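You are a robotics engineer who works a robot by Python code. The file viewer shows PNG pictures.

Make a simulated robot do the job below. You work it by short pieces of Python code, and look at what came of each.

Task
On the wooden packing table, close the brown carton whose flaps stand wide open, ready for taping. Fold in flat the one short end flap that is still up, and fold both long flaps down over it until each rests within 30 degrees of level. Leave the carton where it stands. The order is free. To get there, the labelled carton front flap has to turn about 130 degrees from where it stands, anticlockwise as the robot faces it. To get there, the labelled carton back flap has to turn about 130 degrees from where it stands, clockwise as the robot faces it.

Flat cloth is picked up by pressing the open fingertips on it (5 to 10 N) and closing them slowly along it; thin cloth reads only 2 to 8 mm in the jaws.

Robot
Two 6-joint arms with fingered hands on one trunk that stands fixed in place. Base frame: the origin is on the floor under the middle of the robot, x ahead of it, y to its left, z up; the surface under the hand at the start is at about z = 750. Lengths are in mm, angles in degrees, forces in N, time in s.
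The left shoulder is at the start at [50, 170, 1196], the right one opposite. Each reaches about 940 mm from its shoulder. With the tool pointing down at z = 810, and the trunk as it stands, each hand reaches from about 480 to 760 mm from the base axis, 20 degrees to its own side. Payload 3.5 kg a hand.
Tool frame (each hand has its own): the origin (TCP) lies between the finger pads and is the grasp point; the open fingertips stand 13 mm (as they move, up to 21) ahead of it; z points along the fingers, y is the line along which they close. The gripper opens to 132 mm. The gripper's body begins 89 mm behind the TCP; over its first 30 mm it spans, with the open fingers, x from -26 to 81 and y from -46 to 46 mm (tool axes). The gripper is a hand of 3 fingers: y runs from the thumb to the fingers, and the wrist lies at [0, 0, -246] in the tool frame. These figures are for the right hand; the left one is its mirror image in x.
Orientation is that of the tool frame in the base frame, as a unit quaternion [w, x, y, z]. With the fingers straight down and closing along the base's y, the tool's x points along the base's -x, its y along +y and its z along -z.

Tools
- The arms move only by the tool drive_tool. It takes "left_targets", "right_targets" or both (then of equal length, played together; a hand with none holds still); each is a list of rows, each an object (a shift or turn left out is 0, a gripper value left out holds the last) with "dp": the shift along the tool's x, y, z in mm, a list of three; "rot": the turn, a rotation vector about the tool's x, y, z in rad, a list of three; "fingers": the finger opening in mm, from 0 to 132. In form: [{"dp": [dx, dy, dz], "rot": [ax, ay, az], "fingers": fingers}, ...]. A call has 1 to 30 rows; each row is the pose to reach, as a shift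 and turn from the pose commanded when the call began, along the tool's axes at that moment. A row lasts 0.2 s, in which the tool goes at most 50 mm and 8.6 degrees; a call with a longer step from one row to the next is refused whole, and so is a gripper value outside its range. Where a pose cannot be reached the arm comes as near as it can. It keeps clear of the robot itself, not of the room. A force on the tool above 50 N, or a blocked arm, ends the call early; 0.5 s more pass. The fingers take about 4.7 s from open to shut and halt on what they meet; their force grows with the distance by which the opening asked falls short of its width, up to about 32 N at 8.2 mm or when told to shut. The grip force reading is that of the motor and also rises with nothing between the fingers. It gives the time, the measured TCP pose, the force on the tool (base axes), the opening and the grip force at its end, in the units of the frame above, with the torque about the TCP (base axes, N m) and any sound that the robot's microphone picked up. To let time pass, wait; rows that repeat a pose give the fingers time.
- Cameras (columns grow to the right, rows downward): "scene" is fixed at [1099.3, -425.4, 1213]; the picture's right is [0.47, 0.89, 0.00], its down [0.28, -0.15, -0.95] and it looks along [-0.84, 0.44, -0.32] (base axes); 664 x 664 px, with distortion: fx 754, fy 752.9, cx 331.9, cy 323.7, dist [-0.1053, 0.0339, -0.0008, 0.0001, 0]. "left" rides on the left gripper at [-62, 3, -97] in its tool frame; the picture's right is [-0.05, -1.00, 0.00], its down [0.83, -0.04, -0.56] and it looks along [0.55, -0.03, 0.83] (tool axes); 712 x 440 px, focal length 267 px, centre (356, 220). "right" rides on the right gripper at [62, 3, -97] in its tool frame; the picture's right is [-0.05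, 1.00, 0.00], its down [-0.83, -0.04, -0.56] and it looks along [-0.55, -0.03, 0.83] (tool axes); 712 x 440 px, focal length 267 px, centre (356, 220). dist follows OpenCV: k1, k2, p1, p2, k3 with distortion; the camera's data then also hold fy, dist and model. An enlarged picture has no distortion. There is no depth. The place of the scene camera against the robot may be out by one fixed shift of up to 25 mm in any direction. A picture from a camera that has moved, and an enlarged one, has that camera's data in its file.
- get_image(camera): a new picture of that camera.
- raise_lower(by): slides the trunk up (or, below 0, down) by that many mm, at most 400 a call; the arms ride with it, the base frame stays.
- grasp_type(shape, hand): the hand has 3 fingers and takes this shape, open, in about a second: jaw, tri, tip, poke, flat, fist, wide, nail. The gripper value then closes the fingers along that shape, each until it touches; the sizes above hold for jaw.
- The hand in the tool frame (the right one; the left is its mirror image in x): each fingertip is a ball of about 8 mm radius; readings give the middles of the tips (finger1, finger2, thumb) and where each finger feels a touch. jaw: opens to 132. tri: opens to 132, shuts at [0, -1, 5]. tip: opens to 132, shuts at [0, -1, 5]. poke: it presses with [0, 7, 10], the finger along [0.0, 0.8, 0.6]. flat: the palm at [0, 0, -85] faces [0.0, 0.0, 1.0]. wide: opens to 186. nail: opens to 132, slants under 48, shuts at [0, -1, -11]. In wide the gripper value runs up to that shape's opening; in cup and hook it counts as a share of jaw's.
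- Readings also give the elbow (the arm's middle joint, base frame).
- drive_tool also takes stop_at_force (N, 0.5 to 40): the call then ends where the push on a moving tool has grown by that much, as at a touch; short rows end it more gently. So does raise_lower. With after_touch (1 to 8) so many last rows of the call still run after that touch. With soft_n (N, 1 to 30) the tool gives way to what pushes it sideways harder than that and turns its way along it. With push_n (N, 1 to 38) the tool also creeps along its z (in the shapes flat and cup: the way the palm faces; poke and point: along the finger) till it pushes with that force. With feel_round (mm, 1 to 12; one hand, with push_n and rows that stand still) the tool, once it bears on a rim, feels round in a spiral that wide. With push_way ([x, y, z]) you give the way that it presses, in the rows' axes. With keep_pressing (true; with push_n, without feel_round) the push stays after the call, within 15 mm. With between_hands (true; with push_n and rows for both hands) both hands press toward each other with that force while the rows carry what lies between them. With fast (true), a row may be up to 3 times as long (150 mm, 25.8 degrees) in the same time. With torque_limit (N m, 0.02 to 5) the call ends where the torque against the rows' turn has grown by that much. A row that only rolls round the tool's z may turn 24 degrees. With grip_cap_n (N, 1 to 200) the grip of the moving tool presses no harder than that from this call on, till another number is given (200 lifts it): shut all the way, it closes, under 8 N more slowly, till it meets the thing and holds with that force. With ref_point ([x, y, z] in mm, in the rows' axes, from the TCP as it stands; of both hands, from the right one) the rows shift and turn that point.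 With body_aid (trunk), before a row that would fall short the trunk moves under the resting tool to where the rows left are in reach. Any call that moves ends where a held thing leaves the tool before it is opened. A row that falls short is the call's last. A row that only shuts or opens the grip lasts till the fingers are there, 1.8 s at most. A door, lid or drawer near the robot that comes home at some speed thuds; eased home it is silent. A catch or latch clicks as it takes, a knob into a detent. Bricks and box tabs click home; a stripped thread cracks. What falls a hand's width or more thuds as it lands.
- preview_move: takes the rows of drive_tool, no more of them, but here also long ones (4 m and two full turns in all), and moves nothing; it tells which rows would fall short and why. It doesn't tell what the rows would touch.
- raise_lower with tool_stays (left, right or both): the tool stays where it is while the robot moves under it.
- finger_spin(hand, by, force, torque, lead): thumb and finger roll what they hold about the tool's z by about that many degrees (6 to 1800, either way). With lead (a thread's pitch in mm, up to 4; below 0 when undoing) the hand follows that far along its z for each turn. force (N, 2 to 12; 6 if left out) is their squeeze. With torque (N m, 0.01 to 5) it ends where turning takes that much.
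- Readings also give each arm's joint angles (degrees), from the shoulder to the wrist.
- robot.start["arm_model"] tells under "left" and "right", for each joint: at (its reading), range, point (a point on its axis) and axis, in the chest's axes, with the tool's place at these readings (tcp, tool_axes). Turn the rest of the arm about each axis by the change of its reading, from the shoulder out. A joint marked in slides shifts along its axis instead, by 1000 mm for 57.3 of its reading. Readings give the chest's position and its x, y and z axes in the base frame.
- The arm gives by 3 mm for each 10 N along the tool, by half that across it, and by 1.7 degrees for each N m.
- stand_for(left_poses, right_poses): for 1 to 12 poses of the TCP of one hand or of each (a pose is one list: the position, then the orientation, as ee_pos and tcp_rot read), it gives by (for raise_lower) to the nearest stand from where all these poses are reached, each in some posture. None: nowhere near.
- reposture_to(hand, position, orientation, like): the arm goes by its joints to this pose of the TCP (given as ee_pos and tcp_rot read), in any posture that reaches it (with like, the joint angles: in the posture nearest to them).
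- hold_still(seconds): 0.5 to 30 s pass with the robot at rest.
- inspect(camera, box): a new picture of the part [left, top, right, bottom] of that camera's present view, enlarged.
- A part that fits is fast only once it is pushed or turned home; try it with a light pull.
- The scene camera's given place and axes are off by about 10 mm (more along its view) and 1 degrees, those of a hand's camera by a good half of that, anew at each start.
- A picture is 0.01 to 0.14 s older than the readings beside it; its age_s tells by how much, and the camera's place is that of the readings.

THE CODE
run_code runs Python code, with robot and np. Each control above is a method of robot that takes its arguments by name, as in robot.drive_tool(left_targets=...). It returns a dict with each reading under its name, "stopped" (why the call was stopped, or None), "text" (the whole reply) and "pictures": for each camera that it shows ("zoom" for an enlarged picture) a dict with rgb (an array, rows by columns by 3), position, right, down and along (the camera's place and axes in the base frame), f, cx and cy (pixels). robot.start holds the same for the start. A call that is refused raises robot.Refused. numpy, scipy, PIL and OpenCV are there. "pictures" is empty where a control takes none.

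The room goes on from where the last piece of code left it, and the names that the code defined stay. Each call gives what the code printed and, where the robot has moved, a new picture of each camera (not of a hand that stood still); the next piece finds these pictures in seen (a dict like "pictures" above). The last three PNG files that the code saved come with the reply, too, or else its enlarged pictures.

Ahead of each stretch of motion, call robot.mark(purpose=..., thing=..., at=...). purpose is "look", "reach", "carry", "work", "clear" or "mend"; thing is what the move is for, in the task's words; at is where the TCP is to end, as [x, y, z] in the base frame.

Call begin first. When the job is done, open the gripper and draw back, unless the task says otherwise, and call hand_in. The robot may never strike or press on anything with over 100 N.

Request:
begin()

```text
The code runs in /workdir/runs/start0.
t: 0.0
left_ee_pos: [573.3, 92.3, 1158.7]
left_tcp_rot: [0.0, 0.0, 1.0, 0.0]
left_ft_force: [0.2, -0.5, -0.1]
left_wrist_torque: [-0.02, 0.02, 0.01]
left_width: 131.8
left_finger_force: 0.0
left_shape: jaw
left_fingertips: [[-12.1, 73.5, 5.9], [12.1, 73.9, 5.5], [0.6, -75.2, 4.2]]
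left_joint angles: [-8.4, 111.6, 0.0, 8.5, 0.0, -111.6, 98.4]
left_elbow: [481.7, 107.0, 1372.8]
right_ee_pos: [550.0, -335.2, 1131.1]
right_tcp_rot: [0.0, 0.0, 1.0, 0.0]
right_ft_force: [0.1, 0.0, -0.7]
right_wrist_torque: [0.03, 0.0, -0.01]
right_width: 131.9
right_finger_force: 0.0
right_shape: jaw
right_fingertips: [[12.3, 74.3, 5.9], [-11.4, 74.2, 4.9], [-1.1, -74.6, 3.8]]
right_joint angles: [18.2, 109.1, 0.0, 7.8, 0.0, -109.1, -108.2]
right_elbow: [459.2, -305.2, 1346.1]
trunk travel left (down, up): [-681.0, 29.0]
chest position: [0.0, 0.0, 1195.0]
chest axes: [[1.0, -0.0002, -0.0002], [0.0002, 1.0, 0.0003], [0.0002, -0.0003, 1.0]]
at 0 s; pictures: scene, right, left
```

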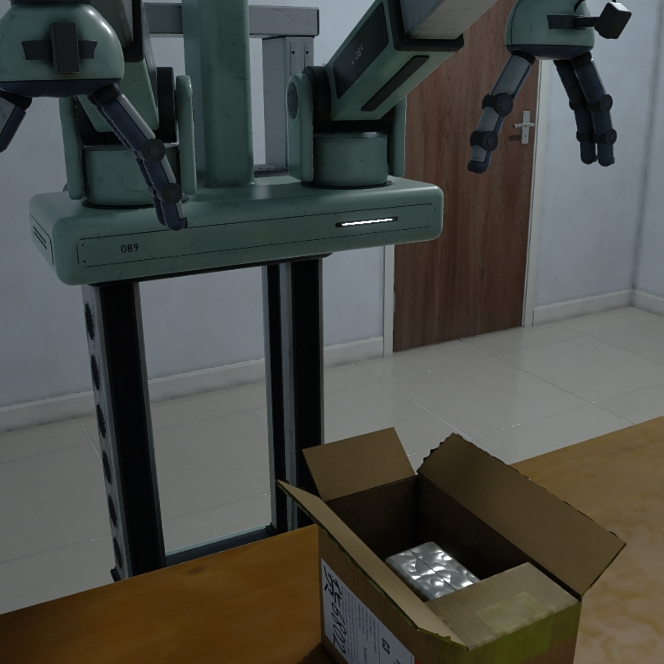

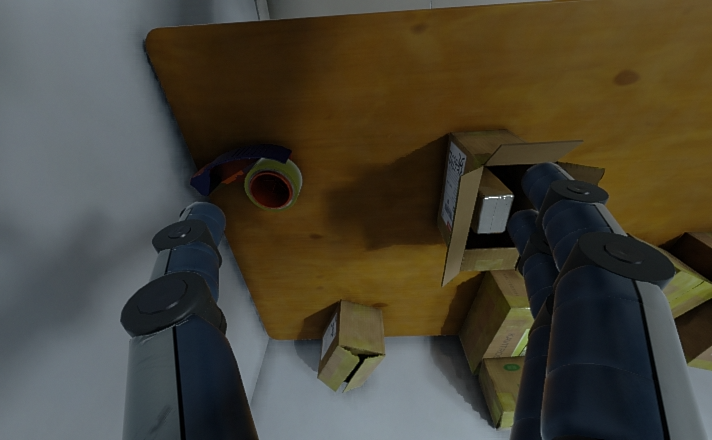

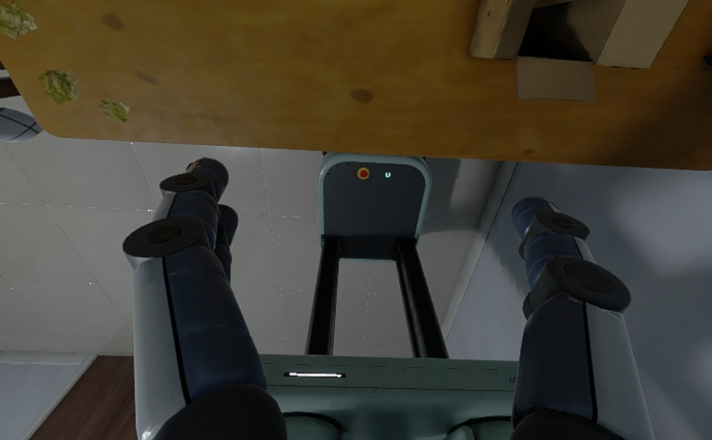

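```python
import numpy as np, cv2
from PIL import Image
S=robot.start
print(S.keys())
for c,p in S['pictures'].items():
    print(c,{k:(v if k!='rgb' else v.shape) for k,v in p.items()})
print(S['arm_model'])
z1=robot.inspect(camera='scene',box=[260,384,640,664])
print({k:(v if k!='rgb' else v.shape) for k,v in z1['pictures']['zoom'].items()})
z2=robot.inspect(camera='right',box=[420,110,640,300])
print({k:(v if k!='rgb' else v.shape) for k,v in z2['pictures']['zoom'].items()})
z3=robot.inspect(camera='left',box=[460,0,712,130])
print({k:(v if k!='rgb' else v.shape) for k,v in z3['pictures']['zoom'].items()})
```

```text
dict_keys(['stopped', 'text', 't', 'left_ee_pos', 'left_tcp_rot', 'left_ft_force', 'left_wrist_torque', 'left_width', 'left_finger_force', 'left_shape', 'left_fingertips', 'left_joint angles', 'left_elbow', 'right_ee_pos', 'right_tcp_rot', 'right_ft_force', 'right_wrist_torque', 'right_width', 'right_finger_force', 'right_shape', 'right_fingertips', 'right_joint angles', 'right_elbow', 'trunk travel left (down, up)', 'chest position', 'chest axes', 'pictures', 'arm_model'])
scene {'position': array([1099.3, -425.4, 1213. ]), 'right': array([0.4655, 0.8851, 0.    ]), 'down': array([ 0.2814, -0.148 , -0.9481]), 'along': array([-0.8391,  0.4413, -0.318 ]), 'f': 754.0, 'cx': 331.9, 'cy': 323.7, 'fy': 752.9, 'dist': array([-1.053e-01,  3.390e-02, -8.000e-04,  1.000e-04,  0.000e+00]), 'model': 'radial', 'age_s': 0.087, 'rgb': (664, 664, 3)}
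right {'position': array([ 487. , -331.8, 1228.9]), 'right': array([ 5.280e-02,  9.986e-01, -9.000e-04]), 'down': array([ 0.8319, -0.0435,  0.5534]), 'along': array([ 0.5525, -0.0299, -0.833 ]), 'f': 266.8, 'cx': 356.0, 'cy': 220.0, 'age_s': 0.041, 'rgb': (440, 712, 3)}
left {'position': array([ 635.2,   96.2, 1256. ]), 'right': array([ 5.110e-02, -9.987e-01,  9.000e-04]), 'down': array([-0.8306, -0.042 ,  0.5552]), 'along': array([-0.5544, -0.0292, -0.8317]), 'f': 266.8, 'cx': 356.0, 'cy': 220.0, 'age_s': 0.015, 'rgb': (440, 712, 3)}
{'left': {'at': [-8.42, 111.58, 0.01, 8.46, 0.0, -111.58, 98.41], 'range': [[-107.0, 107.0], [38.0, 138.0], [0.0, 0.0], [0.0, 16.0], [-164.0, 164.0], [-115.0, 115.0], [-172.0, 172.0]], 'point': [[49.8, 170.3, -129.3], [49.8, 170.3, 0.7], [325.8, 129.5, 111.1], [479.9, 106.7, 172.7], [479.9, 106.7, 172.7], [571.9, 93.1, 209.5], [571.9, 93.1, 144.5]], 'axis': [[-0.0002, 0.0003, 1.0], [-0.1465, -0.9892, 0.0003], [0.0, 0.0, 0.0], [0.9198, -0.1361, 0.368], [-0.9198, 0.1361, -0.368], [-0.1465, -0.9892, 0.0002], [-0.0001, 0.0002, 1.0]], 'slides': [False, False, False, True, False, False, False], 'tcp': [571.9, 93.0, -36.8], 'tool_axes': [[-1.0, 0.0002, -0.0001], [0.0002, 1.0, -0.0002], [0.0001, -0.0002, -1.0]]}, 'right': {'at': [18.25, 109.13, 0.0, 7.83, 0.0, -109.13, -108.23], 'range': [[-107.0, 107.0], [38.0, 138.0], [0.0, 0.0], [0.0, 16.0], [-164.0, 164.0], [-115.0, 115.0], [-172.0, 172.0]], 'point': [[49.8, -169.7, -129.2], [49.8, -169.7, 0.8], [319.0, -258.4, 99.1], [459.6, -304.7, 150.5], [459.6, -304.7, 150.5], [549.3, -334.3, 183.3], [549.3, -334.3, 118.3]], 'axis': [[0.0002, -0.0003, -1.0], [-0.3131, -0.9497, 0.0002], [0.0, 0.0, 0.0], [0.8972, -0.2957, 0.3279], [0.8972, -0.2957, 0.3279], [-0.3131, -0.9497, 0.0003], [0.0002, -0.0003, -1.0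]], 'slides': [False, False, False, True, False, False, False], 'tcp': [549.4, -334.4, -63.0], 'tool_axes': [[-1.0, 0.0002, -0.0002], [0.0002, 1.0, -0.0003], [0.0002, -0.0003, -1.0]]}}
{'position': array([1099.3, -425.4, 1213. ]), 'right': array([0.4655, 0.8851, 0.    ]), 'down': array([ 0.2814, -0.148 , -0.9481]), 'along': array([-0.8391,  0.4413, -0.318 ]), 'f': 1271.7, 'cx': 124.1, 'cy': 62.6, 'age_s': 0.087, 'rgb': (664, 664, 3)}
{'position': array([ 487. , -331.8, 1228.9]), 'right': array([ 5.280e-02,  9.986e-01, -9.000e-04]), 'down': array([ 0.8319, -0.0435,  0.5534]), 'along': array([ 0.5525, -0.0299, -0.833 ]), 'f': 617.9, 'cx': -46.9, 'cy': 254.7, 'age_s': 0.041, 'rgb': (440, 712, 3)}
{'position': array([ 635.2,   96.2, 1256. ]), 'right': array([ 5.110e-02, -9.987e-01,  9.000e-04]), 'down': array([-0.8306, -0.042 ,  0.5552]), 'along': array([-0.5544, -0.0292, -0.8317]), 'f': 753.9, 'cx': -293.8, 'cy': 621.6, 'age_s': 0.015, 'rgb': (440, 712, 3)}
at 0 s; pictures: 002_zoom.png, 003_zoom.png, 004_zoom.png
```

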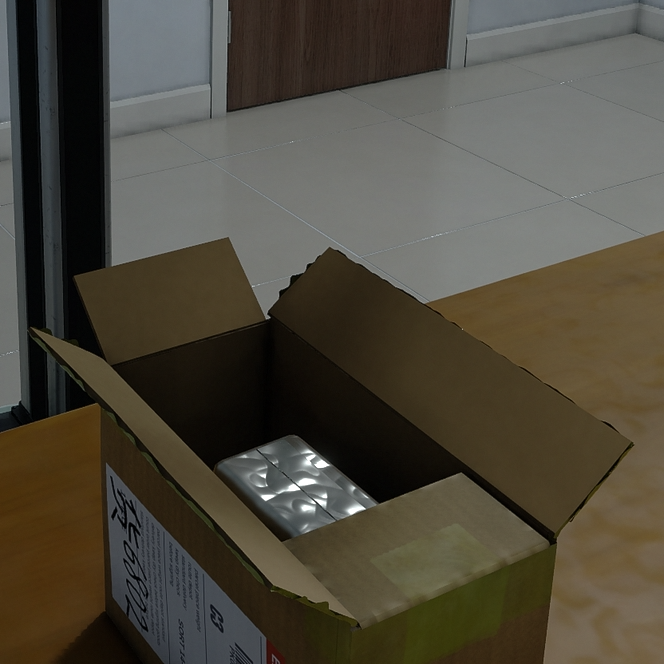

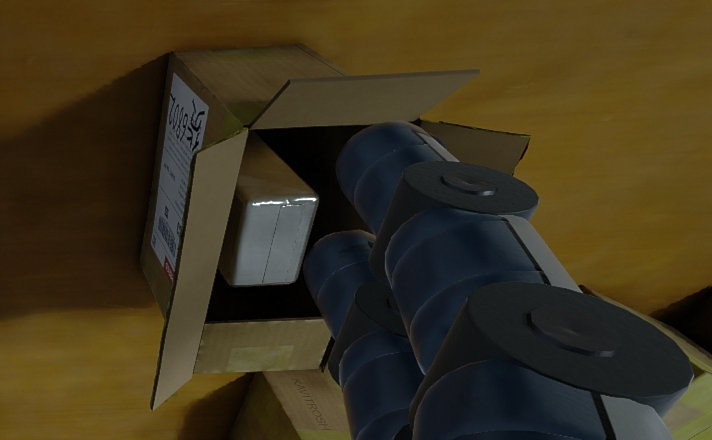

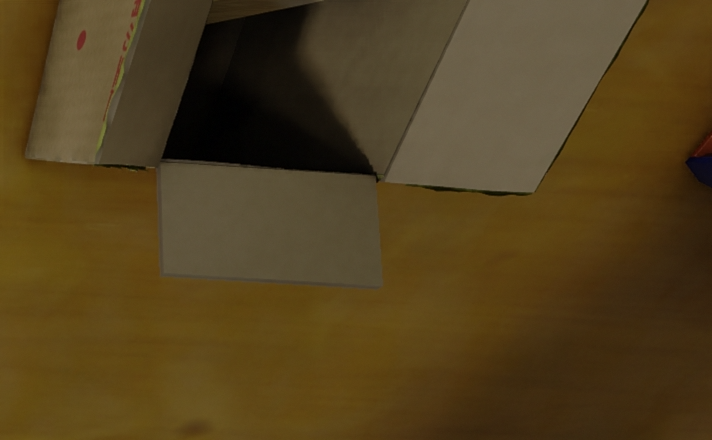

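```python
Z1,Z2,Z3=[z['pictures']['zoom'] for z in (z1,z2,z3)]
def ray(p,uv):
    u,v=uv
    if 'dist' in p:
        K=np.array([[p['f'],0,p['cx']],[0,p['fy'],p['cy']],[0,0,1]])
        x,y=cv2.undistortPoints(np.array([[[u,v]]],float),K,np.array(p['dist']))[0,0]
    else:
        x=(u-p['cx'])/p['f'];y=(v-p['cy'])/p['f']
    d=np.array(p['along'])+x*np.array(p['right'])+y*np.array(p['down'])
    return np.array(p['position']),d/np.linalg.norm(d)
def tri(obs):
    A=np.zeros((3,3));b=np.zeros(3);R=[ray(p,uv) for p,uv in obs]
    for o,d in R:
        M=np.eye(3)-np.outer(d,d);A+=M;b+=M@o
    X=np.linalg.solve(A,b)
    return X,[round(float(np.linalg.norm(np.cross(X-o,d))),1) for o,d in R]
def onz(p,uv,z):
    o,d=ray(p,uv);return o+d*(z-o[2])/d[2]
def proj(p,X):
    d=np.array(X,float)-p['position'];x=d@p['right']/(d@p['along']);y=d@p['down']/(d@p['along'])
    if 'dist' in p:
        k1,k2,p1,p2,k3=p['dist'];r=x*x+y*y;s=1+k1*r+k2*r*r
        x,y=x*s+2*p1*x*y+p2*(r+2*x*x),y*s+p1*(r+2*y*y)+2*p2*x*y
    return np.array([p['cx']+p['f']*x,p['cy']+p.get('fy',p['f'])*y])
np.set_printoptions(precision=1,suppress=True)
pts={
'nf_R':[(Z1,(75,275)),(Z2,(289,80)),(Z3,(382,288))],
'nf_L':[(Z1,(229,238)),(Z2,(479,70)),(Z3,(161,276))],
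'rim_nR':[(Z1,(108,365)),(Z2,(248,128)),(Z3,(381,179))],
'rim_nL':[(Z1,(267,319)),(Z2,(420,121)),(Z3,(161,163))],
'Lf_n':[(Z1,(330,247)),(Z2,(530,136)),(Z3,(97,164))],
'Rf_n':[(Z1,(30,328)),(Z2,(197,152)),(Z3,(535,193))],
'Rf_f':[(Z1,(274,589)),(Z2,(152,409))],
'rim_fR':[(Z1,(360,625)),(Z2,(193,375))],
'bot_nR':[(Z1,(107,612)),(Z2,(171,52))],
'bot_nL':[(Z3,(26,158)),(Z2,(302,43))],
}
for k,o in pts.items():
    print(k,*tri(o), ' hands only:', tri(o[1:]) if len(o)==3 else '')
```

```text
nf_R [ 592.6 -180.3  922.4] [9.3, 9.9, 3.3]  hands only: (array([ 591.7, -175.1,  932.9]), [1.3, 1.3])
nf_L [591.7 -90.  922.1] [10.3, 10.7, 1.9]  hands only: (array([591.5, -85.5, 933.1]), [1.3, 1.3])
rim_nR [ 629.8 -181.4  892.7] [9.3, 10.3, 3.8]  hands only: (array([ 627.7, -176. ,  904.6]), [1.2, 1.2])
rim_nL [629.4 -89.1 893.8] [11.3, 12.1, 2.3]  hands only: (array([628.1, -84.2, 906.8]), [1.8, 1.8])
Lf_n [627.6 -50.9 923.5] [10.4, 10.8, 1.4]  hands only: (array([627.1, -46.7, 934.3]), [1.6, 1.6])
Rf_n [ 629.  -219.9  922.4] [9.5, 10.3, 3.8]  hands only: (array([ 626.9, -213.5,  933.6]), [1.1, 1.1])
Rf_f [ 823.7 -217.3  922.8] [8.6, 8.6]  hands only: 
rim_fR [ 822.7 -179.3  891.9] [8.9, 8.9]  hands only: 
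bot_nR [ 628.3 -179.1  741.4] [8.6, 8.6]  hands only: 
bot_nL [624.2 -82.5 763.3] [1.9, 1.9]  hands only:
at 0 s; pictures: none, as the robot has not moved
```

```python
def bright(rgb,g=0.6):
    return (255*(np.asarray(rgb)/255.)**g).astype(np.uint8)
def zoom(cam,box,name=None,g=0.6):
    p=robot.inspect(camera=cam,box=box)['pictures']['zoom']
    if name: Image.fromarray(bright(p['rgb'],g)).save(name)
    return p
ZA=zoom('scene',[270,400,470,600],'za.png')
ZB=zoom('scene',[400,434,630,664],'zb.png')
ZC=zoom('scene',[450,0,650,200],'zc.png')
```

```text
at 0 s; pictures: za.png, zb.png, zc.png
```

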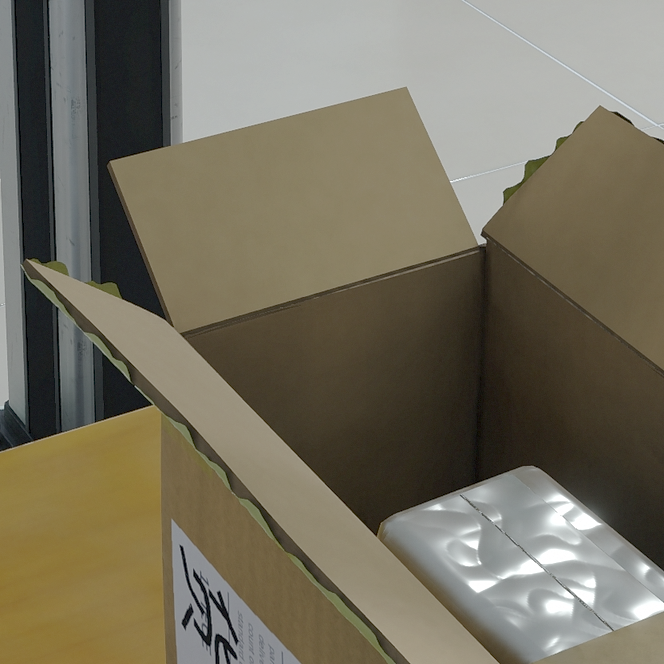

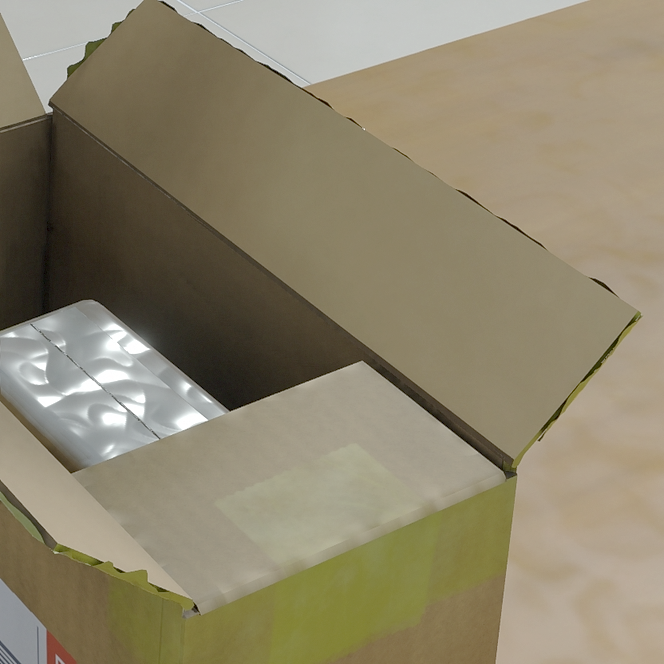

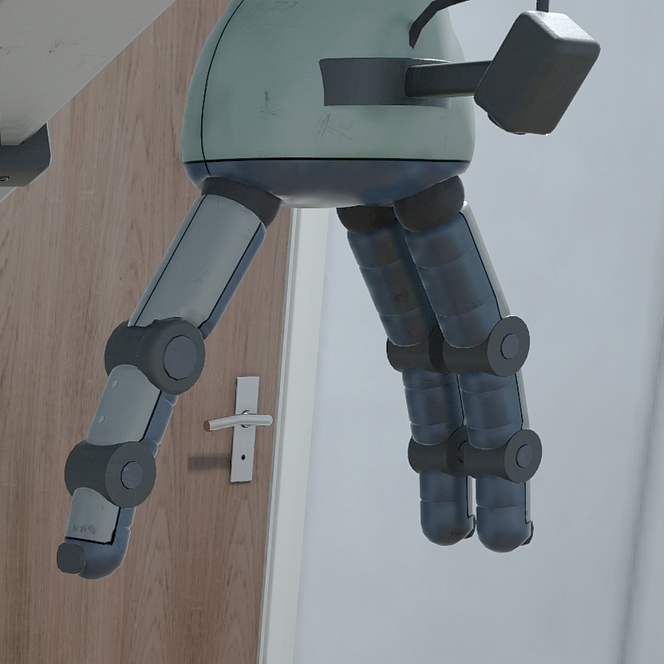

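```python
from scipy.spatial.transform import Rotation as Rot
from PIL import ImageDraw
def Rq(q): return Rot.from_quat([q[1],q[2],q[3],q[0]]).as_matrix()
def qR(R):
    q=Rot.from_matrix(R).as_quat();return [q[3],q[0],q[1],q[2]]
def tips(r,h): return np.array(r[h+'_ee_pos'])+np.array(r[h+'_fingertips'])@Rq(r[h+'_tcp_rot']).T
def draw_tips(p,T,name):
    im=Image.fromarray(bright(p['rgb']));d=ImageDraw.Draw(im)
    for t in T:
        u=proj(p,t);rr=8*p['f']/((t-p['position'])@p['along']);print(name,u,rr)
        d.ellipse([u[0]-rr,u[1]-rr,u[0]+rr,u[1]+rr],outline=(255,0,0))
    im.save(name)
ZD=zoom('scene',[20,60,220,260]);draw_tips(ZD,tips(S,'right'),'zd.png')
print([proj(ZC,t) for t in tips(S,'left')])
draw_tips(S['pictures']['right'],tips(S,'right'),'zr.png')
draw_tips(S['pictures']['left'],tips(S,'left'),'zl.png')
```

```text
zd.png [535.3 449.8] 33.52637654723551
zd.png [565.  459.5] 34.75731753972196
zd.png [-149.8  500.1] 38.79291241299128
[array([573.8, 472. ]), array([512.1, 464.7]), array([156.7, 483.4])]
zr.png [530.8 176.5] 19.010644856678187
zr.png [516.1 224.2] 17.13851928781998
zr.png [193.8 221.1] 17.440722665626176
zl.png [183.2 174.8] 19.15836746007296
zl.png [197.9 223.1] 17.146479974832975
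zl.png [522.4 217.5] 17.58484104972866
at 0 s; pictures: zd.png, zr.png, zl.png
```

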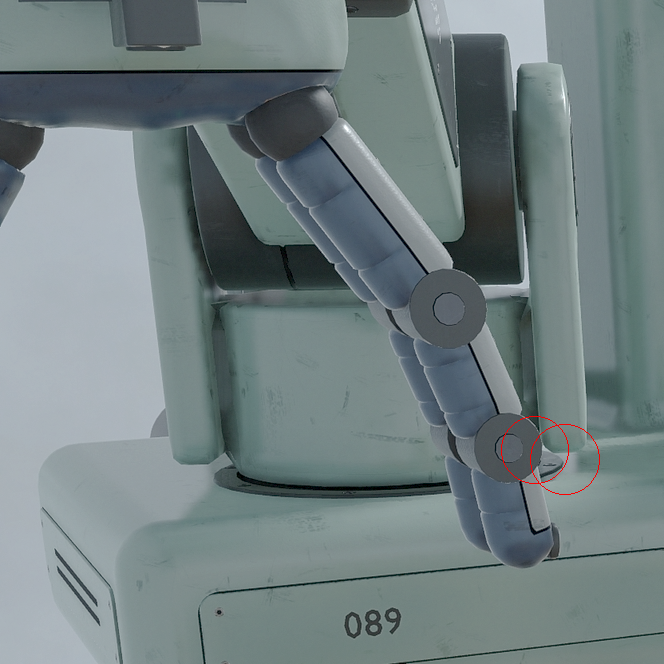

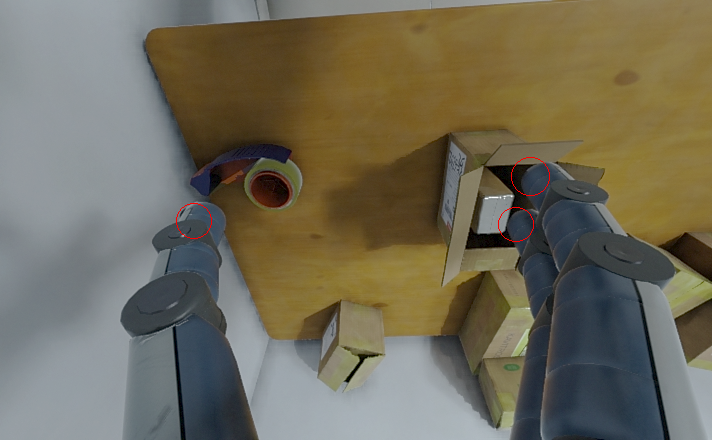

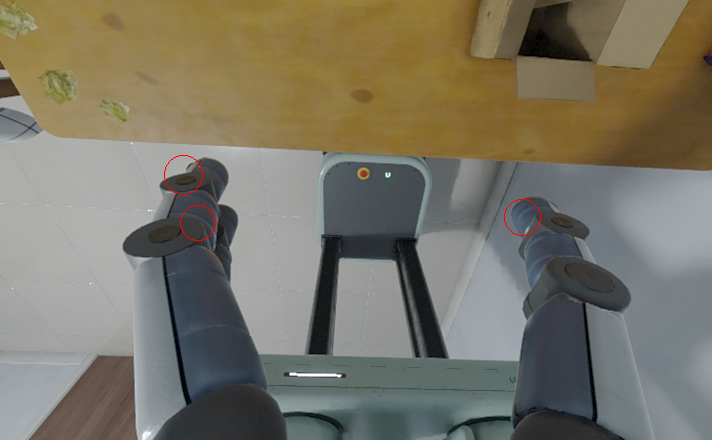

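```python
from scipy.optimize import least_squares
def corr(p,c):
    q=dict(p);B=np.array([p['right'],p['down'],p['along']]).T
    q['position']=p['position']+B@c[:3]
    B2=B@Rot.from_rotvec(np.radians(c[3:6])).as_matrix()
    q['right'],q['down'],q['along']=B2.T;return q
def model(m):
    x0,yc,yaw,L,W,zr,f,aR,aL,aN,zt,fn,dz,Wn=m
    s=lambda a:np.sin(np.radians(a));c=lambda a:np.cos(np.radians(a))
    P={'nf_R':(-fn*s(aN),-Wn/2,zr-dz+fn*c(aN)),'nf_L':(-fn*s(aN),Wn/2,zr-dz+fn*c(aN)),
       'nh_R':(0,-Wn/2,zr-dz),'nh_L':(0,Wn/2,zr-dz),
       'Rh_n':(0,-W/2,zr),'Rh_f':(L,-W/2,zr),'Lh_n':(0,W/2,zr),'Lh_f':(L,W/2,zr),
       'Rf_n':(0,-W/2-f*s(aR),zr+f*c(aR)),'Rf_f':(L,-W/2-f*s(aR),zr+f*c(aR)),
       'Lf_n':(0,W/2+f*s(aL),zr+f*c(aL)),'Lf_f':(L,W/2+f*s(aL),zr+f*c(aL)),
       'b_nR':(-1,-W/2-1,zt),'b_nL':(-1,W/2+1,zt),'b_fR':(L+1,-W/2-1,zt)}
    Rz=Rot.from_euler('z',yaw,degrees=True).as_matrix()
    return {k:Rz@np.array(v)+[x0,yc,0] for k,v in P.items()}
OBS=[]
def add(ci,p,d,sig):
    for k,uv in d.items(): OBS.append((ci,p,k,uv,sig))
add(0,ZA,dict(nf_R=(111,162),nf_L=(407,88),nh_R=(180,334),nh_L=(478,247),Lf_n=(601,107),Lh_n=(484,235),Rf_n=(26,262),Rh_n=(165,322)),3)
add(0,ZB,dict(Lf_f=(638,315),Lh_f=(513,464),Rf_f=(56,547),Rh_f=(191,603)),3)
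add(0,Z1,dict(b_nR=(107,612)),2.5)
add(1,Z2,dict(nf_R=(289,80),nf_L=(479,70),nh_R=(251,128),nh_L=(418,120),Rh_n=(246,129),Rf_n=(197,152),Rf_f=(152,409),Rh_f=(193,375),Lf_n=(530,136),b_nR=(171,52),b_nL=(302,43),b_fR=(140,262)),2)
add(2,Z3,dict(nf_L=(161,276),nf_R=(382,288),nh_L=(161,164),nh_R=(377,177),Rh_n=(385,181),Lf_n=(99,164),Rf_n=(535,193),b_nL=(26,158)),2.5)
TL,TR=tips(S,'left'),tips(S,'right')
FIX=[(0,ZC,TL[0],(502,527),3),(0,ZC,TL[1],(445,521),3),(0,ZC,TL[2],(98,553),3),
     (0,ZD,TR[1],(520,535),4),(0,ZD,TR[0],(490,520),5),
     (1,S['pictures']['right'],TR[0],(542,183),4),(1,S['pictures']['right'],TR[1],(526,227),4),(1,S['pictures']['right'],TR[2],(207,220),4),
     (2,S['pictures']['left'],TL[0],(208,177),4),(2,S['pictures']['left'],TL[1],(220,222),4),(2,S['pictures']['left'],TL[2],(530,215),4)]
sg=np.array([15,15,18,1,1,1]+[5,5,6,.6,.6,.6]*2)
def res(x):
    P=model(x[:14]);C=x[14:].reshape(3,6);r=[]
    for ci,p,k,uv,s in OBS: r+=list((proj(corr(p,C[ci]),P[k])-uv)/s)
    for ci,p,X,uv,s in FIX: r+=list((proj(corr(p,C[ci]),X)-uv)/s)
    r+=list(x[14:]/sg);r.append((x[10]-750)/5)
    return np.array(r)
x0=np.r_[[628,-130,0,195,92,905,46,53,53,53,750,46,3,90],np.zeros(18)]
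sol=least_squares(res,x0);sd=np.sqrt(np.diag(np.linalg.inv(sol.jac.T@sol.jac)))
for n,v,e in zip('x0,yc,yaw,L,W,zr,f,aR,aL,aN,zt,fn,dz,Wn'.split(','),sol.x,sd):print(n,round(v,1),round(e,1))
C=sol.x[14:].reshape(3,6);print(C);print(np.sqrt(np.mean(sol.fun**2)),sol.fun)
M=model(sol.x[:14])
for k,v in M.items():print(k,v)
print('far flap inner L',onz(corr(ZB,C[0]),(362,362),sol.x[5]-2))
print('tin',tri([(corr(Z1,C[0]),(293,436)),(corr(Z2,C[1]),(318,197))]),tri([(corr(Z1,C[0]),(217,465)),(corr(Z2,C[1]),(248,202))]))
```

```text
x0 631.5 1.2
yc -129.6 0.9
yaw -0.2 0.3
L 195.6 1.2
W 96.3 0.7
zr 898.6 1.2
f 47.1 0.5
aR 52.1 0.7
aL 51.8 1.0
aN 50.6 0.8
zt 750.1 2.1
fn 47.8 0.6
dz 2.2 0.7
Wn 91.6 0.6
[[  8.1 -10.  -13.9   0.5   0.4   0.5]
 [ -3.7  -2.   -1.2  -0.5  -0.3   0.3]
 [ -6.5   1.1  -5.3   0.3  -0.3  -0.1]]
0.6335008269829568 [-0.4  0.5 -0.3  0.4 -1.4 -0.8 -0.2 -0.9  0.1  0.2  0.4  0.   1.  -0.5
  0.8  1.5 -0.1 -0.3  0.4 -0.6 -0.5  0.9  0.3 -0.5 -1.1  0.2  0.8  0.2
  0.8  0.1 -0.3 -0.6 -1.5 -0.8  0.9 -0.2  0.5  0.8 -0.  -0.6 -0.4  0.5
 -0.1  0.6 -0.3 -0.4 -0.4  0.5  0.4  0.5  0.4 -0.3 -0.2  0.2 -0.5  0.8
 -0.5  1.1  0.1 -0.2 -0.2 -0.3  0.5 -0.7  0.3 -0.8  0.8  0.9  0.1  0.2
 -1.1 -1.9  0.6  0.   0.8  0.8 -0.6 -1.2 -0.4 -0.5 -0.5  0.9 -0.1 -0.3
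 -0.2  0.   0.2  0.5  0.5 -0.7 -0.8  0.5  0.4  0.5 -0.7 -0.4 -0.2 -0.9
 -0.5  0.5 -1.3  0.2 -0.9  0.5 -0.5 -0.1  0. ]
nf_R [ 594.4 -175.2  926.8]
nf_L [594.8 -83.7 926.8]
nh_R [ 631.3 -175.4  896.4]
nh_L [631.7 -83.8 896.4]
Rh_n [ 631.3 -177.8  898.6]
Rh_f [ 826.9 -178.6  898.6]
Lh_n [631.7 -81.4 898.6]
Lh_f [827.3 -82.2 898.6]
Rf_n [ 631.1 -215.   927.6]
Rf_f [ 826.8 -215.7  927.6]
Lf_n [631.8 -44.4 927.8]
Lf_f [827.5 -45.2 927.8]
b_nR [ 630.3 -178.8  750.1]
b_nL [630.7 -80.4 750.1]
b_fR [ 827.9 -179.6  750.1]
far flap inner L [778.3 -85.1 896.6]
tin (array([ 693.9, -109.7,  872.2]), [0.2, 0.2]) (array([ 695.5, -153.6,  871.9]), [0.5, 0.5])
at 0 s; pictures: none, as the robot has not moved
```

```python
from scipy.spatial.transform import Slerp
from scipy.optimize import brentq
X0,YC,W,ZR,F=631.5,-129.9,96.3,898.6,47.3
R0=np.diag([-1.,1,-1])
def Rt(tx,ty): return Rot.from_euler('x',ty,degrees=True).as_matrix()@Rot.from_euler('y',-tx,degrees=True).as_matrix()@R0
def chain(P,rs,n=10):
    out=[]
    for i in range(len(P)-1):
        for t in np.linspace(0,1,n): out.append(np.r_[np.array(P[i])*(1-t)+np.array(P[i+1])*t,rs[i]*(1-t)+rs[i+1]*t])
    return out
def handmodel(dj=(16,-16),mj=(27,-46)):
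    H=[]
    for x,s in((12,1),(-12,1),(0,-1)):
        tip=(x,8,5) if s>0 else (0,-9,4)
        H+=chain([tip,(x,s*dj[0],dj[1]),(x,s*mj[0],mj[1]),(x,s*28,-92)],[8,9,10.5,11])
    return np.array(H)
HM=handmodel()
# flap: hinge point, inward direction, length ; th = angle from upright, + inward
FL={'N':(np.array([X0,YC,ZR-2.2]),np.array([1.,0,0]),47.8),
    'R':(np.array([0,YC-W/2,ZR]),np.array([0,1.,0]),F),
    'L':(np.array([0,YC+W/2,ZR]),np.array([0,-1.,0]),F)}
UP=np.array([0,0,1.])
def axes(fl,th):
    h,e,f=FL[fl];t=np.radians(th)
    return h,e*np.sin(t)+UP*np.cos(t),-e*np.cos(t)+UP*np.sin(t),f
def gap(fl,th,p,R,H=None,info=False):
    H=HM if H is None else H
    h,a,n,f=axes(fl,th);Q=p+H[:,:3]@R.T-h
    s=Q@a;nn=Q@n;d=np.hypot(s-np.clip(s,0,f),nn)-H[:,3]-1.5
    i=d.argmin()
    return (d[i],s[i],i//30,i%30) if info else d[i]
def touch(fl,th,s,R,x=None,clear=0):
    h,a,n,f=axes(fl,th);b=h+a*s
    if x is not None:b=b+[x,0,0]
    k=60.
    while gap(fl,th,b+n*k,R)>clear and k>-10:k-=.1
    return b+n*k
CMD={h:(np.array(S[h+'_ee_pos'],float),R0.copy()) for h in('left','right')}
CMD['left']=(np.array([572.6,92.6,1158.5]),R0.copy());CMD['right']=(np.array([549.7,-334.8,1131.5]),R0.copy())
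def rows(h,path,fingers=None,base=None):
    p0,Ra=base or CMD[h];out=[]
    for i,(p,R) in enumerate(path):
        r={'dp':(Ra.T@(p-p0)).tolist(),'rot':Rot.from_matrix(Ra.T@R).as_rotvec().tolist()}
        if fingers is not None:r['fingers']=float(fingers)
        out.append(r)
    return out
def bez(P,Ra,Rb,n):
    sl=Slerp([0,1],Rot.from_matrix([Ra,Rb]));out=[]
    for t in np.arange(1,n+1)/n:
        u=min(1,t*t*(3-2*t));Q=[np.array(q,float) for q in P]
        while len(Q)>1:Q=[Q[i]*(1-u)+Q[i+1]*u for i in range(len(Q)-1)]
        out.append((Q[0],sl(u).as_matrix()))
    return out
RN=Rt(18,0);RR=Rt(15,28);RL=Rt(15,-28)
for th,s in zip([-51,-35,-20,0,20,40,60,70,80,90,100],[48,46,43,40,37,34,33,34,38,42,45]):
    p=touch('N',th,s,RN);print('N',th,p,np.array(gap('N',th,p,RN,info=True)))
for fl,R in(('R',RR),('L',RL)):
  for th,s in zip([-52,-35,-20,0,20,40,60,70,80,90],[45,43,41,38,34,31,29,28,27,26]):
    p=touch(fl,th,s,R,x=720);print(fl,th,p,np.array(gap(fl,th,p,R,info=True)))
```

```text
N -51 [ 577.5 -129.9  906. ] [-0.  52.9  1.   8. ]
N -35 [ 585.7 -129.9  920.5] [-0.  51.1  1.   6. ]
N -20 [ 596.  -129.9  929.2] [-0.1 49.2  1.   5. ]
N 0 [ 609.1 -129.9  936.4] [-0.1 39.   1.   0. ]
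N 20 [ 623.5 -129.9  938.7] [-0.  40.4  1.   0. ]
N 40 [ 638.  -129.9  935.3] [-0.1 41.5  1.   0. ]
N 60 [ 651.7 -129.9  927.4] [-0.1 43.7  1.   0. ]
N 70 [ 658.4 -129.9  922. ] [-0.  45.8  1.   0. ]
N 80 [ 666.1 -129.9  918.9] [-0.  26.8  0.   0. ]
N 90 [ 673.5 -129.9  914.3] [-0.1 32.1  0.   0. ]
N 100 [ 679.2 -129.9  907.8] [-0.  36.8  0.   0. ]
R -52 [ 720.  -233.5  900.8] [-0.  54.7  0.  12. ]
R -35 [ 720.  -223.9  919. ] [-0.1 53.3  0.   9. ]
R -20 [ 720.  -213.3  929.4] [-0.1 50.7  0.   7. ]
R 0 [ 720.  -198.2  936.6] [-0.1 34.7  0.   0. ]
R 20 [ 720.  -185.9  937.6] [-0.1 34.6  0.   0. ]
R 40 [ 720.  -173.3  935.1] [-0.1 35.4  0.   0. ]
R 60 [ 720.  -161.8  928.4] [-0.  36.7  0.   0. ]
R 70 [ 720.  -157.3  923.4] [-0. 37.  0.  0.]
R 80 [ 720.  -154.2  918.9] [-0.1 19.6  2.   0. ]
R 90 [ 720.  -152.1  915.7] [-0.  19.9  2.   0. ]
L -52 [720.  -27.5 902.2] [-0.  55.1  2.  11. ]
L -35 [720.  -36.9 919.7] [-0.1 52.3  2.   7. ]
L -20 [720.  -47.5 929.8] [-0.1 49.6  2.   5. ]
L 0 [720.  -62.6 936.6] [-0.1 38.8  2.   0. ]
L 20 [720.  -76.2 936.8] [-0.1 38.1  2.   0. ]
L 40 [720.  -89.1 932.9] [-0.1 37.9  2.   0. ]
L 60 [720.  -98.3 927.9] [-0.1 20.7  0.   0. ]
L 70 [ 720.  -101.8  925.5] [-0.1 21.2  0.   0. ]
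L 80 [ 720.  -105.   922.5] [-0.  21.8  0.   0. ]
L 90 [ 720.  -107.8  918.8] [-0.1 22.7  0.   0. ]
at 0 s; pictures: none, as the robot has not moved
```

```python
PR0=np.array([564,YC,907.]);PL0=np.array([716,-10,903.])
pr=bez([CMD['right'][0],[550,-190,1080],[545,YC,980],PR0],R0,RN,22)
pl=bez([CMD['left'][0],[660,80,1090],[716,30,970],PL0],R0,RL,22)
r=robot.preview_move(left_targets=rows('left',pl,0),right_targets=rows('right',pr,0));print(r['text'])
for i in range(10,22):
    w=max(0,132-28*0.2*(i+1))/2
    H=HM.copy();H[:,1]+=np.sign(H[:,1])*w*(H[:,2]+92)/97
    print(i,round(2*w),pr[i][0],round(gap('N',-51,*pr[i],H=H)),pl[i][0],round(gap('L',-52,*pl[i],H=H)))
for xl,xr in((720,720),(705,745)):
    a=[(PL0,RL)]+[(touch('L',th,s,RL,x=xl),RL) for th,s in((0,38),(40,31),(60,29),(80,27),(90,26))]
    b=[(np.array([xr,-245,903.]),RR)]+[(touch('R',th,s,RR,x=xr),RR) for th,s in((0,38),(40,31),(60,29),(80,27),(90,26))]
    print(robot.preview_move(left_targets=rows('left',a,0),right_targets=rows('right',b,0))['text'])
```

```text
every row is in reach
left fingertips at the last pose, as now bent (base frame): [[728.0, 55.0, 867.0], [705.0, 52.0, 862.0], [717.0, -78.0, 935.0]]
right fingertips at the last pose, as now bent (base frame): [[554.0, -56.0, 900.0], [577.0, -56.0, 907.0], [565.0, -205.0, 904.0]]
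10 70 [ 549.8 -178.1 1027.3] 93 [ 677.1   51.6 1030.2] 112
11 65 [ 550.5 -165.5 1010.6] 78 [ 686.6   43.6 1011.1] 93
12 59 [ 551.4 -155.1  994.1] 62 [694.8  35.5 992.5] 75
13 54 [ 552.6 -146.9  978.1] 48 [701.5  27.5 974.9] 57
14 48 [ 554.1 -140.6  963. ] 35 [706.7  19.8 958.8] 41
15 42 [ 555.8 -136.1  949.2] 24 [710.5  12.6 944.4] 28
16 37 [ 557.7 -133.1  937. ] 16 [713.2   6.2 931.9] 18
17 31 [ 559.6 -131.3  926.7] 12 [714.7   0.7 921.7] 12
18 26 [ 561.3 -130.4  918.3] 12 [715.6  -3.8 913.6] 11
19 20 [ 562.7 -130.   912.1] 13 [715.9  -7.2 907.8] 12
20 14 [ 563.7 -129.9  908.3] 13 [716.   -9.3 904.2] 12
21 9 [ 564.  -129.9  907. ] 13 [716. -10. 903.] 14
every row is in reach
left fingertips at the last pose, as now bent (base frame): [[732.0, -43.0, 883.0], [709.0, -46.0, 877.0], [720.0, -176.0, 951.0]]
right fingertips at the last pose, as now bent (base frame): [[710.0, -83.0, 944.0], [733.0, -86.0, 950.0], [721.0, -216.0, 878.0]]
every row is in reach
left fingertips at the last pose, as now bent (base frame): [[717.0, -43.0, 883.0], [694.0, -46.0, 877.0], [705.0, -176.0, 951.0]]
right fingertips at the last pose, as now bent (base frame): [[735.0, -83.0, 944.0], [758.0, -86.0, 950.0], [746.0, -216.0, 878.0]]
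at 0 s; pictures: scene
```

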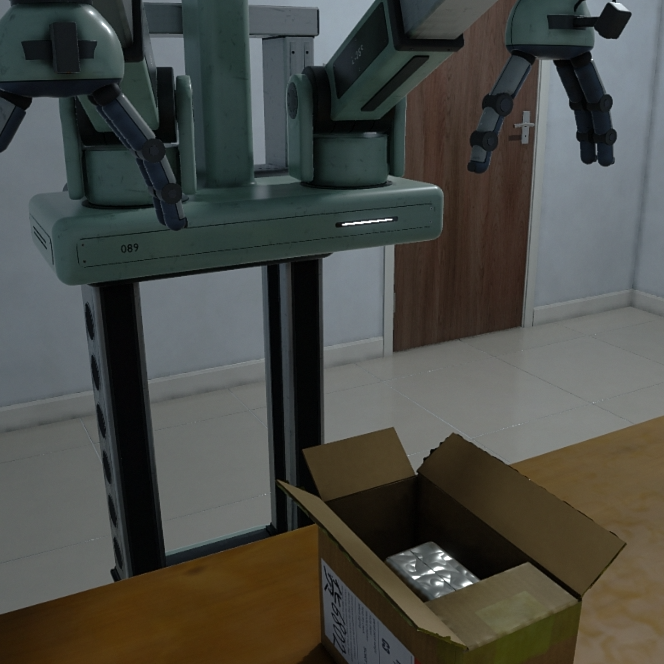

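```python
def show(r):
    print('t',r['t'],'stopped',r['stopped'])
    for h in('left','right'):print(h,r[h+'_ee_pos'],'F',r[h+'_ft_force'],'w',r[h+'_width'],r[h+'_fingertips'])
def go(left=None,right=None,fingers=None,**kw):
    a={}
    if left:a['left_targets']=rows('left',left,fingers)
    if right:a['right_targets']=rows('right',right,fingers)
    r=robot.drive_tool(**a,**kw)
    for h,p in(('left',left),('right',right)):
        if p: CMD[h]=(np.array(r[h+'_ee_pos'],float),Rq(r[h+'_tcp_rot'])) if r['stopped'] else (p[-1][0].copy(),p[-1][1].copy())
    return r
pr=bez([CMD['right'][0],[550,-190,1080],[545,YC,980],PR0],R0,RN,23)
pl=bez([CMD['left'][0],[660,80,1090],[716,36,970],PL0],R0,RL,23)
robot.mark(purpose='reach',thing='short end flap and long flap of the carton',at=PR0.tolist())
r=go(pl,pr,fingers=0);print(r['text'])
```

```text
t: 6.0
left_ee_pos: [714.9, -11.0, 903.0]
left_tcp_rot: [0.126, -0.033, 0.962, -0.241]
left_ft_force: [0.4, 0.1, 0.9]
left_wrist_torque: [0.0, 0.01, 0.0]
left_width: 29.3
left_finger_force: 5.6
left_shape: jaw
left_fingertips: [[-11.4, 3.2, 4.6], [11.6, 2.8, 4.8], [-0.2, -42.6, 4.2]]
left_touch: [-, -, [1.6, -37.3, 8.3]]
left_joint angles: [-6.4, 82.3, 0.0, 11.0, 27.8, -65.2, 92.3]
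left_elbow: [550.0, 112.1, 1127.6]
right_ee_pos: [562.5, -130.2, 908.4]
right_tcp_rot: [0.157, -0.001, 0.988, -0.001]
right_ft_force: [0.2, -0.2, -0.4]
right_wrist_torque: [-0.03, 0.02, -0.03]
right_width: 0.0
right_finger_force: 9.3
right_shape: jaw
right_fingertips: [[11.9, -1.1, 3.2], [-11.8, -0.8, 3.7], [-0.4, -1.9, 0.9]]
right_joint angles: [-5.3, 83.0, 0.0, 1.3, -2.0, -65.1, -84.2]
right_elbow: [387.5, -136.1, 1156.0]
left joints allow a turn about the tool's z of: [260.0, -80.0]
right joints allow a turn about the tool's z of: [250.0, -80.0]
trunk travel left (down, up): [-681.0, 29.0]
chest position: [0.0, 0.2, 1195.0]
chest axes: [[1.0, 0.0, -0.0002], [0.0, 1.0, 0.0001], [0.0002, -0.0001, 1.0]]
at 6 s; pictures: scene, right, left
```

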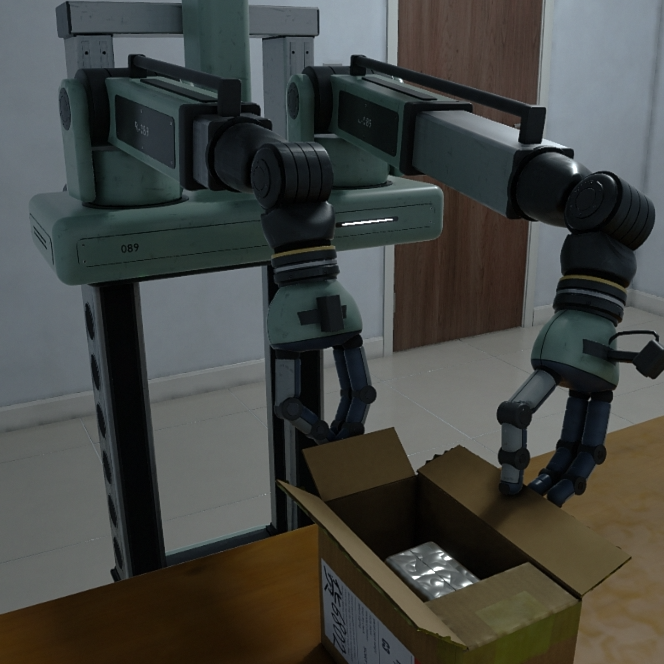

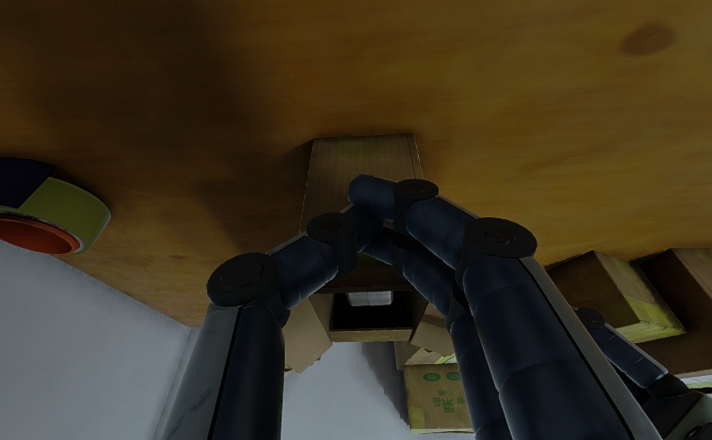

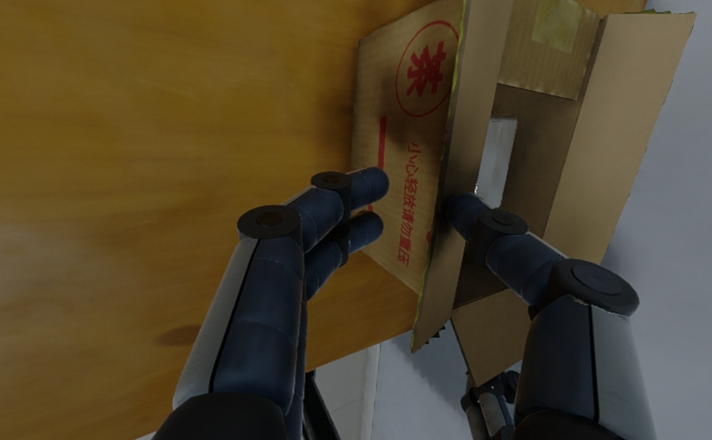

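```python
r1=r
ZE=zoom('scene',[240,320,400,480],'ze.png')
ZF=zoom('scene',[420,360,660,600],'zf.png')
ZG=zoom('scene',[260,384,640,664],'zg.png')
```

```text
at 9 s; pictures: ze.png, zf.png, zg.png
```

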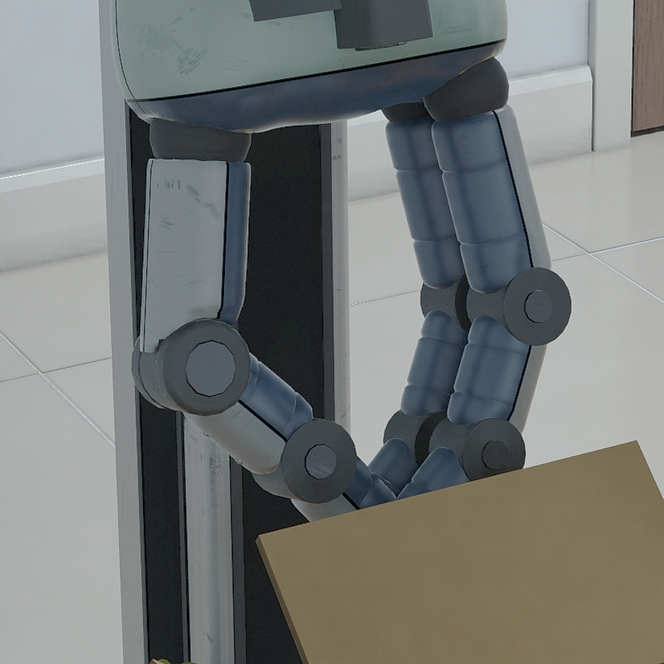

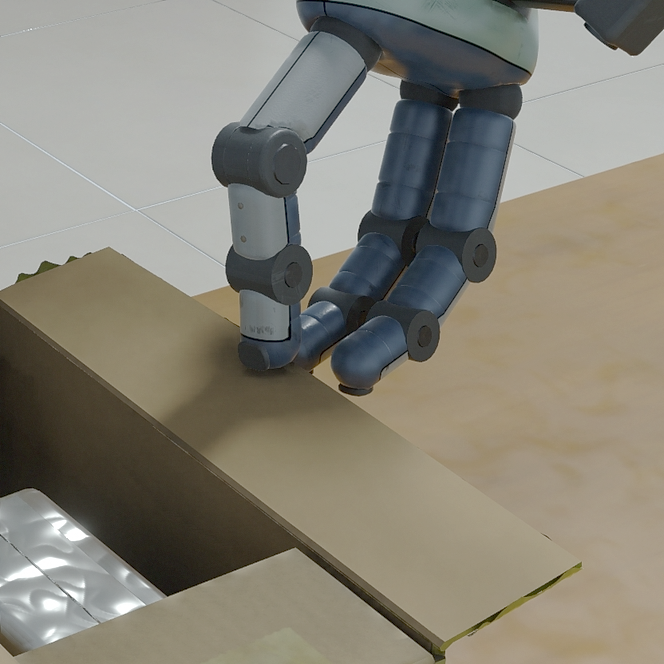

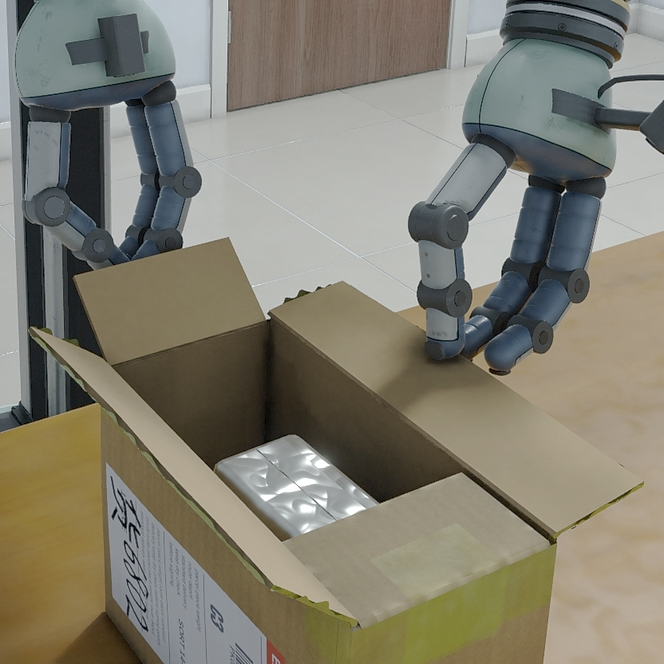

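```python
def intool(p,uv,pos,R,x):
    o,d=ray(corr(p,C[0]),uv);o=R.T@(o-pos);d=R.T@d
    return o+d*(x-o[0])/d[0]
pos=np.array(r1['right_ee_pos']);R=Rq(r1['right_tcp_rot'])
for n,uv,x in(('t mid',(211,368),-14),('t dist',(320,460),-12),('f mid',(538,305),-23.5),('f dist',(496,455),-22.5),('t base',(200,135),0),('f base',(467,92),-12)):print(n,intool(ZE,uv,pos,R,x))
print('mm/px',np.linalg.norm(pos-ZE['position'])/ZE['f'])
pos=np.array(r1['left_ee_pos']);R=Rq(r1['left_tcp_rot'])
for n,uv,x in(('t mid',(286,163),-14),('t dist',(293,276),-12),('t tip',(272,345),0),('f mid',(481,256),-23.5),('f dist',(425,336),-22.5),('f tip',(357,362),-11.4),('nail',(355,391),-11.4)):print('L',n,intool(ZF,uv,pos,R,x))
print([proj(corr(ZF,C[0]),t) for t in tips(r1,'left')],tips(r1,'left'))
def onx(p,uv,x,ax=0):
    o,d=ray(corr(p,C[0]),uv);return o+d*(x-o[ax])/d[ax]
def ang(fl,P):
    h,e,f=FL[fl];v=P-h;return round(float(np.degrees(np.arctan2(v@e,v[2]))),1),round(float(np.hypot(v@e,v[2])),1)
P=onx(ZF,(581,566),827.4);print(P,ang('L',P))
```

```text
t mid [-14.  -40.6 -40.7]
t dist [-12.  -17.9 -15.7]
f mid [-23.5  34.7 -40. ]
f dist [-22.5  19.3  -9.7]
t base [  0.  -28.9 -88.9]
f base [-12.   31.3 -88.3]
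mm/px 0.2204132032914431
L t mid [-14.  -58.9 -46.9]
L t dist [-12.  -42.  -16.4]
L t tip [  0.  -29.6   4.3]
L f mid [-23.5  27.2 -40. ]
L f dist [-22.5  10.3 -11.1]
L f tip [-11.4  -3.8   2.1]
L nail [-11.4  -1.7  10.6]
[array([369.4, 374.5]), array([309. , 358.8]), array([244.7, 336.4])] [[727.1  -8.9 900.2]
 [704.9 -12.2 895. ]
 [716.3 -50.4 919.6]]
[827.4 -34.3 905. ] (-82.3, 47.9)
at 9 s; pictures: none, as the robot has not moved
```

```python
PL1=np.array([716,50,877.])
pl=bez([CMD['left'][0],[716,25,925],[716,52,905],PL1],RL,RL,12)
robot.mark(purpose='mend',thing='left long flap of the carton',at=PL1.tolist())
r=go(left=pl,fingers=120);show(r)
```

```text
t 11.7 stopped None
left [714.8, 50.4, 878.1] F [-0.8, 0.4, 0.7] w 119.5 [[-12.0, 68.0, 4.8], [12.1, 67.7, 5.0], [0.3, -69.5, 4.3]]
right [562.5, -130.1, 908.4] F [1.0, 0.0, 0.2] w 0.5 [[12.4, 3.2, 4.9], [-11.4, 3.1, 4.9], [0.2, -6.0, 2.3]]
at 12 s; pictures: scene, left
```

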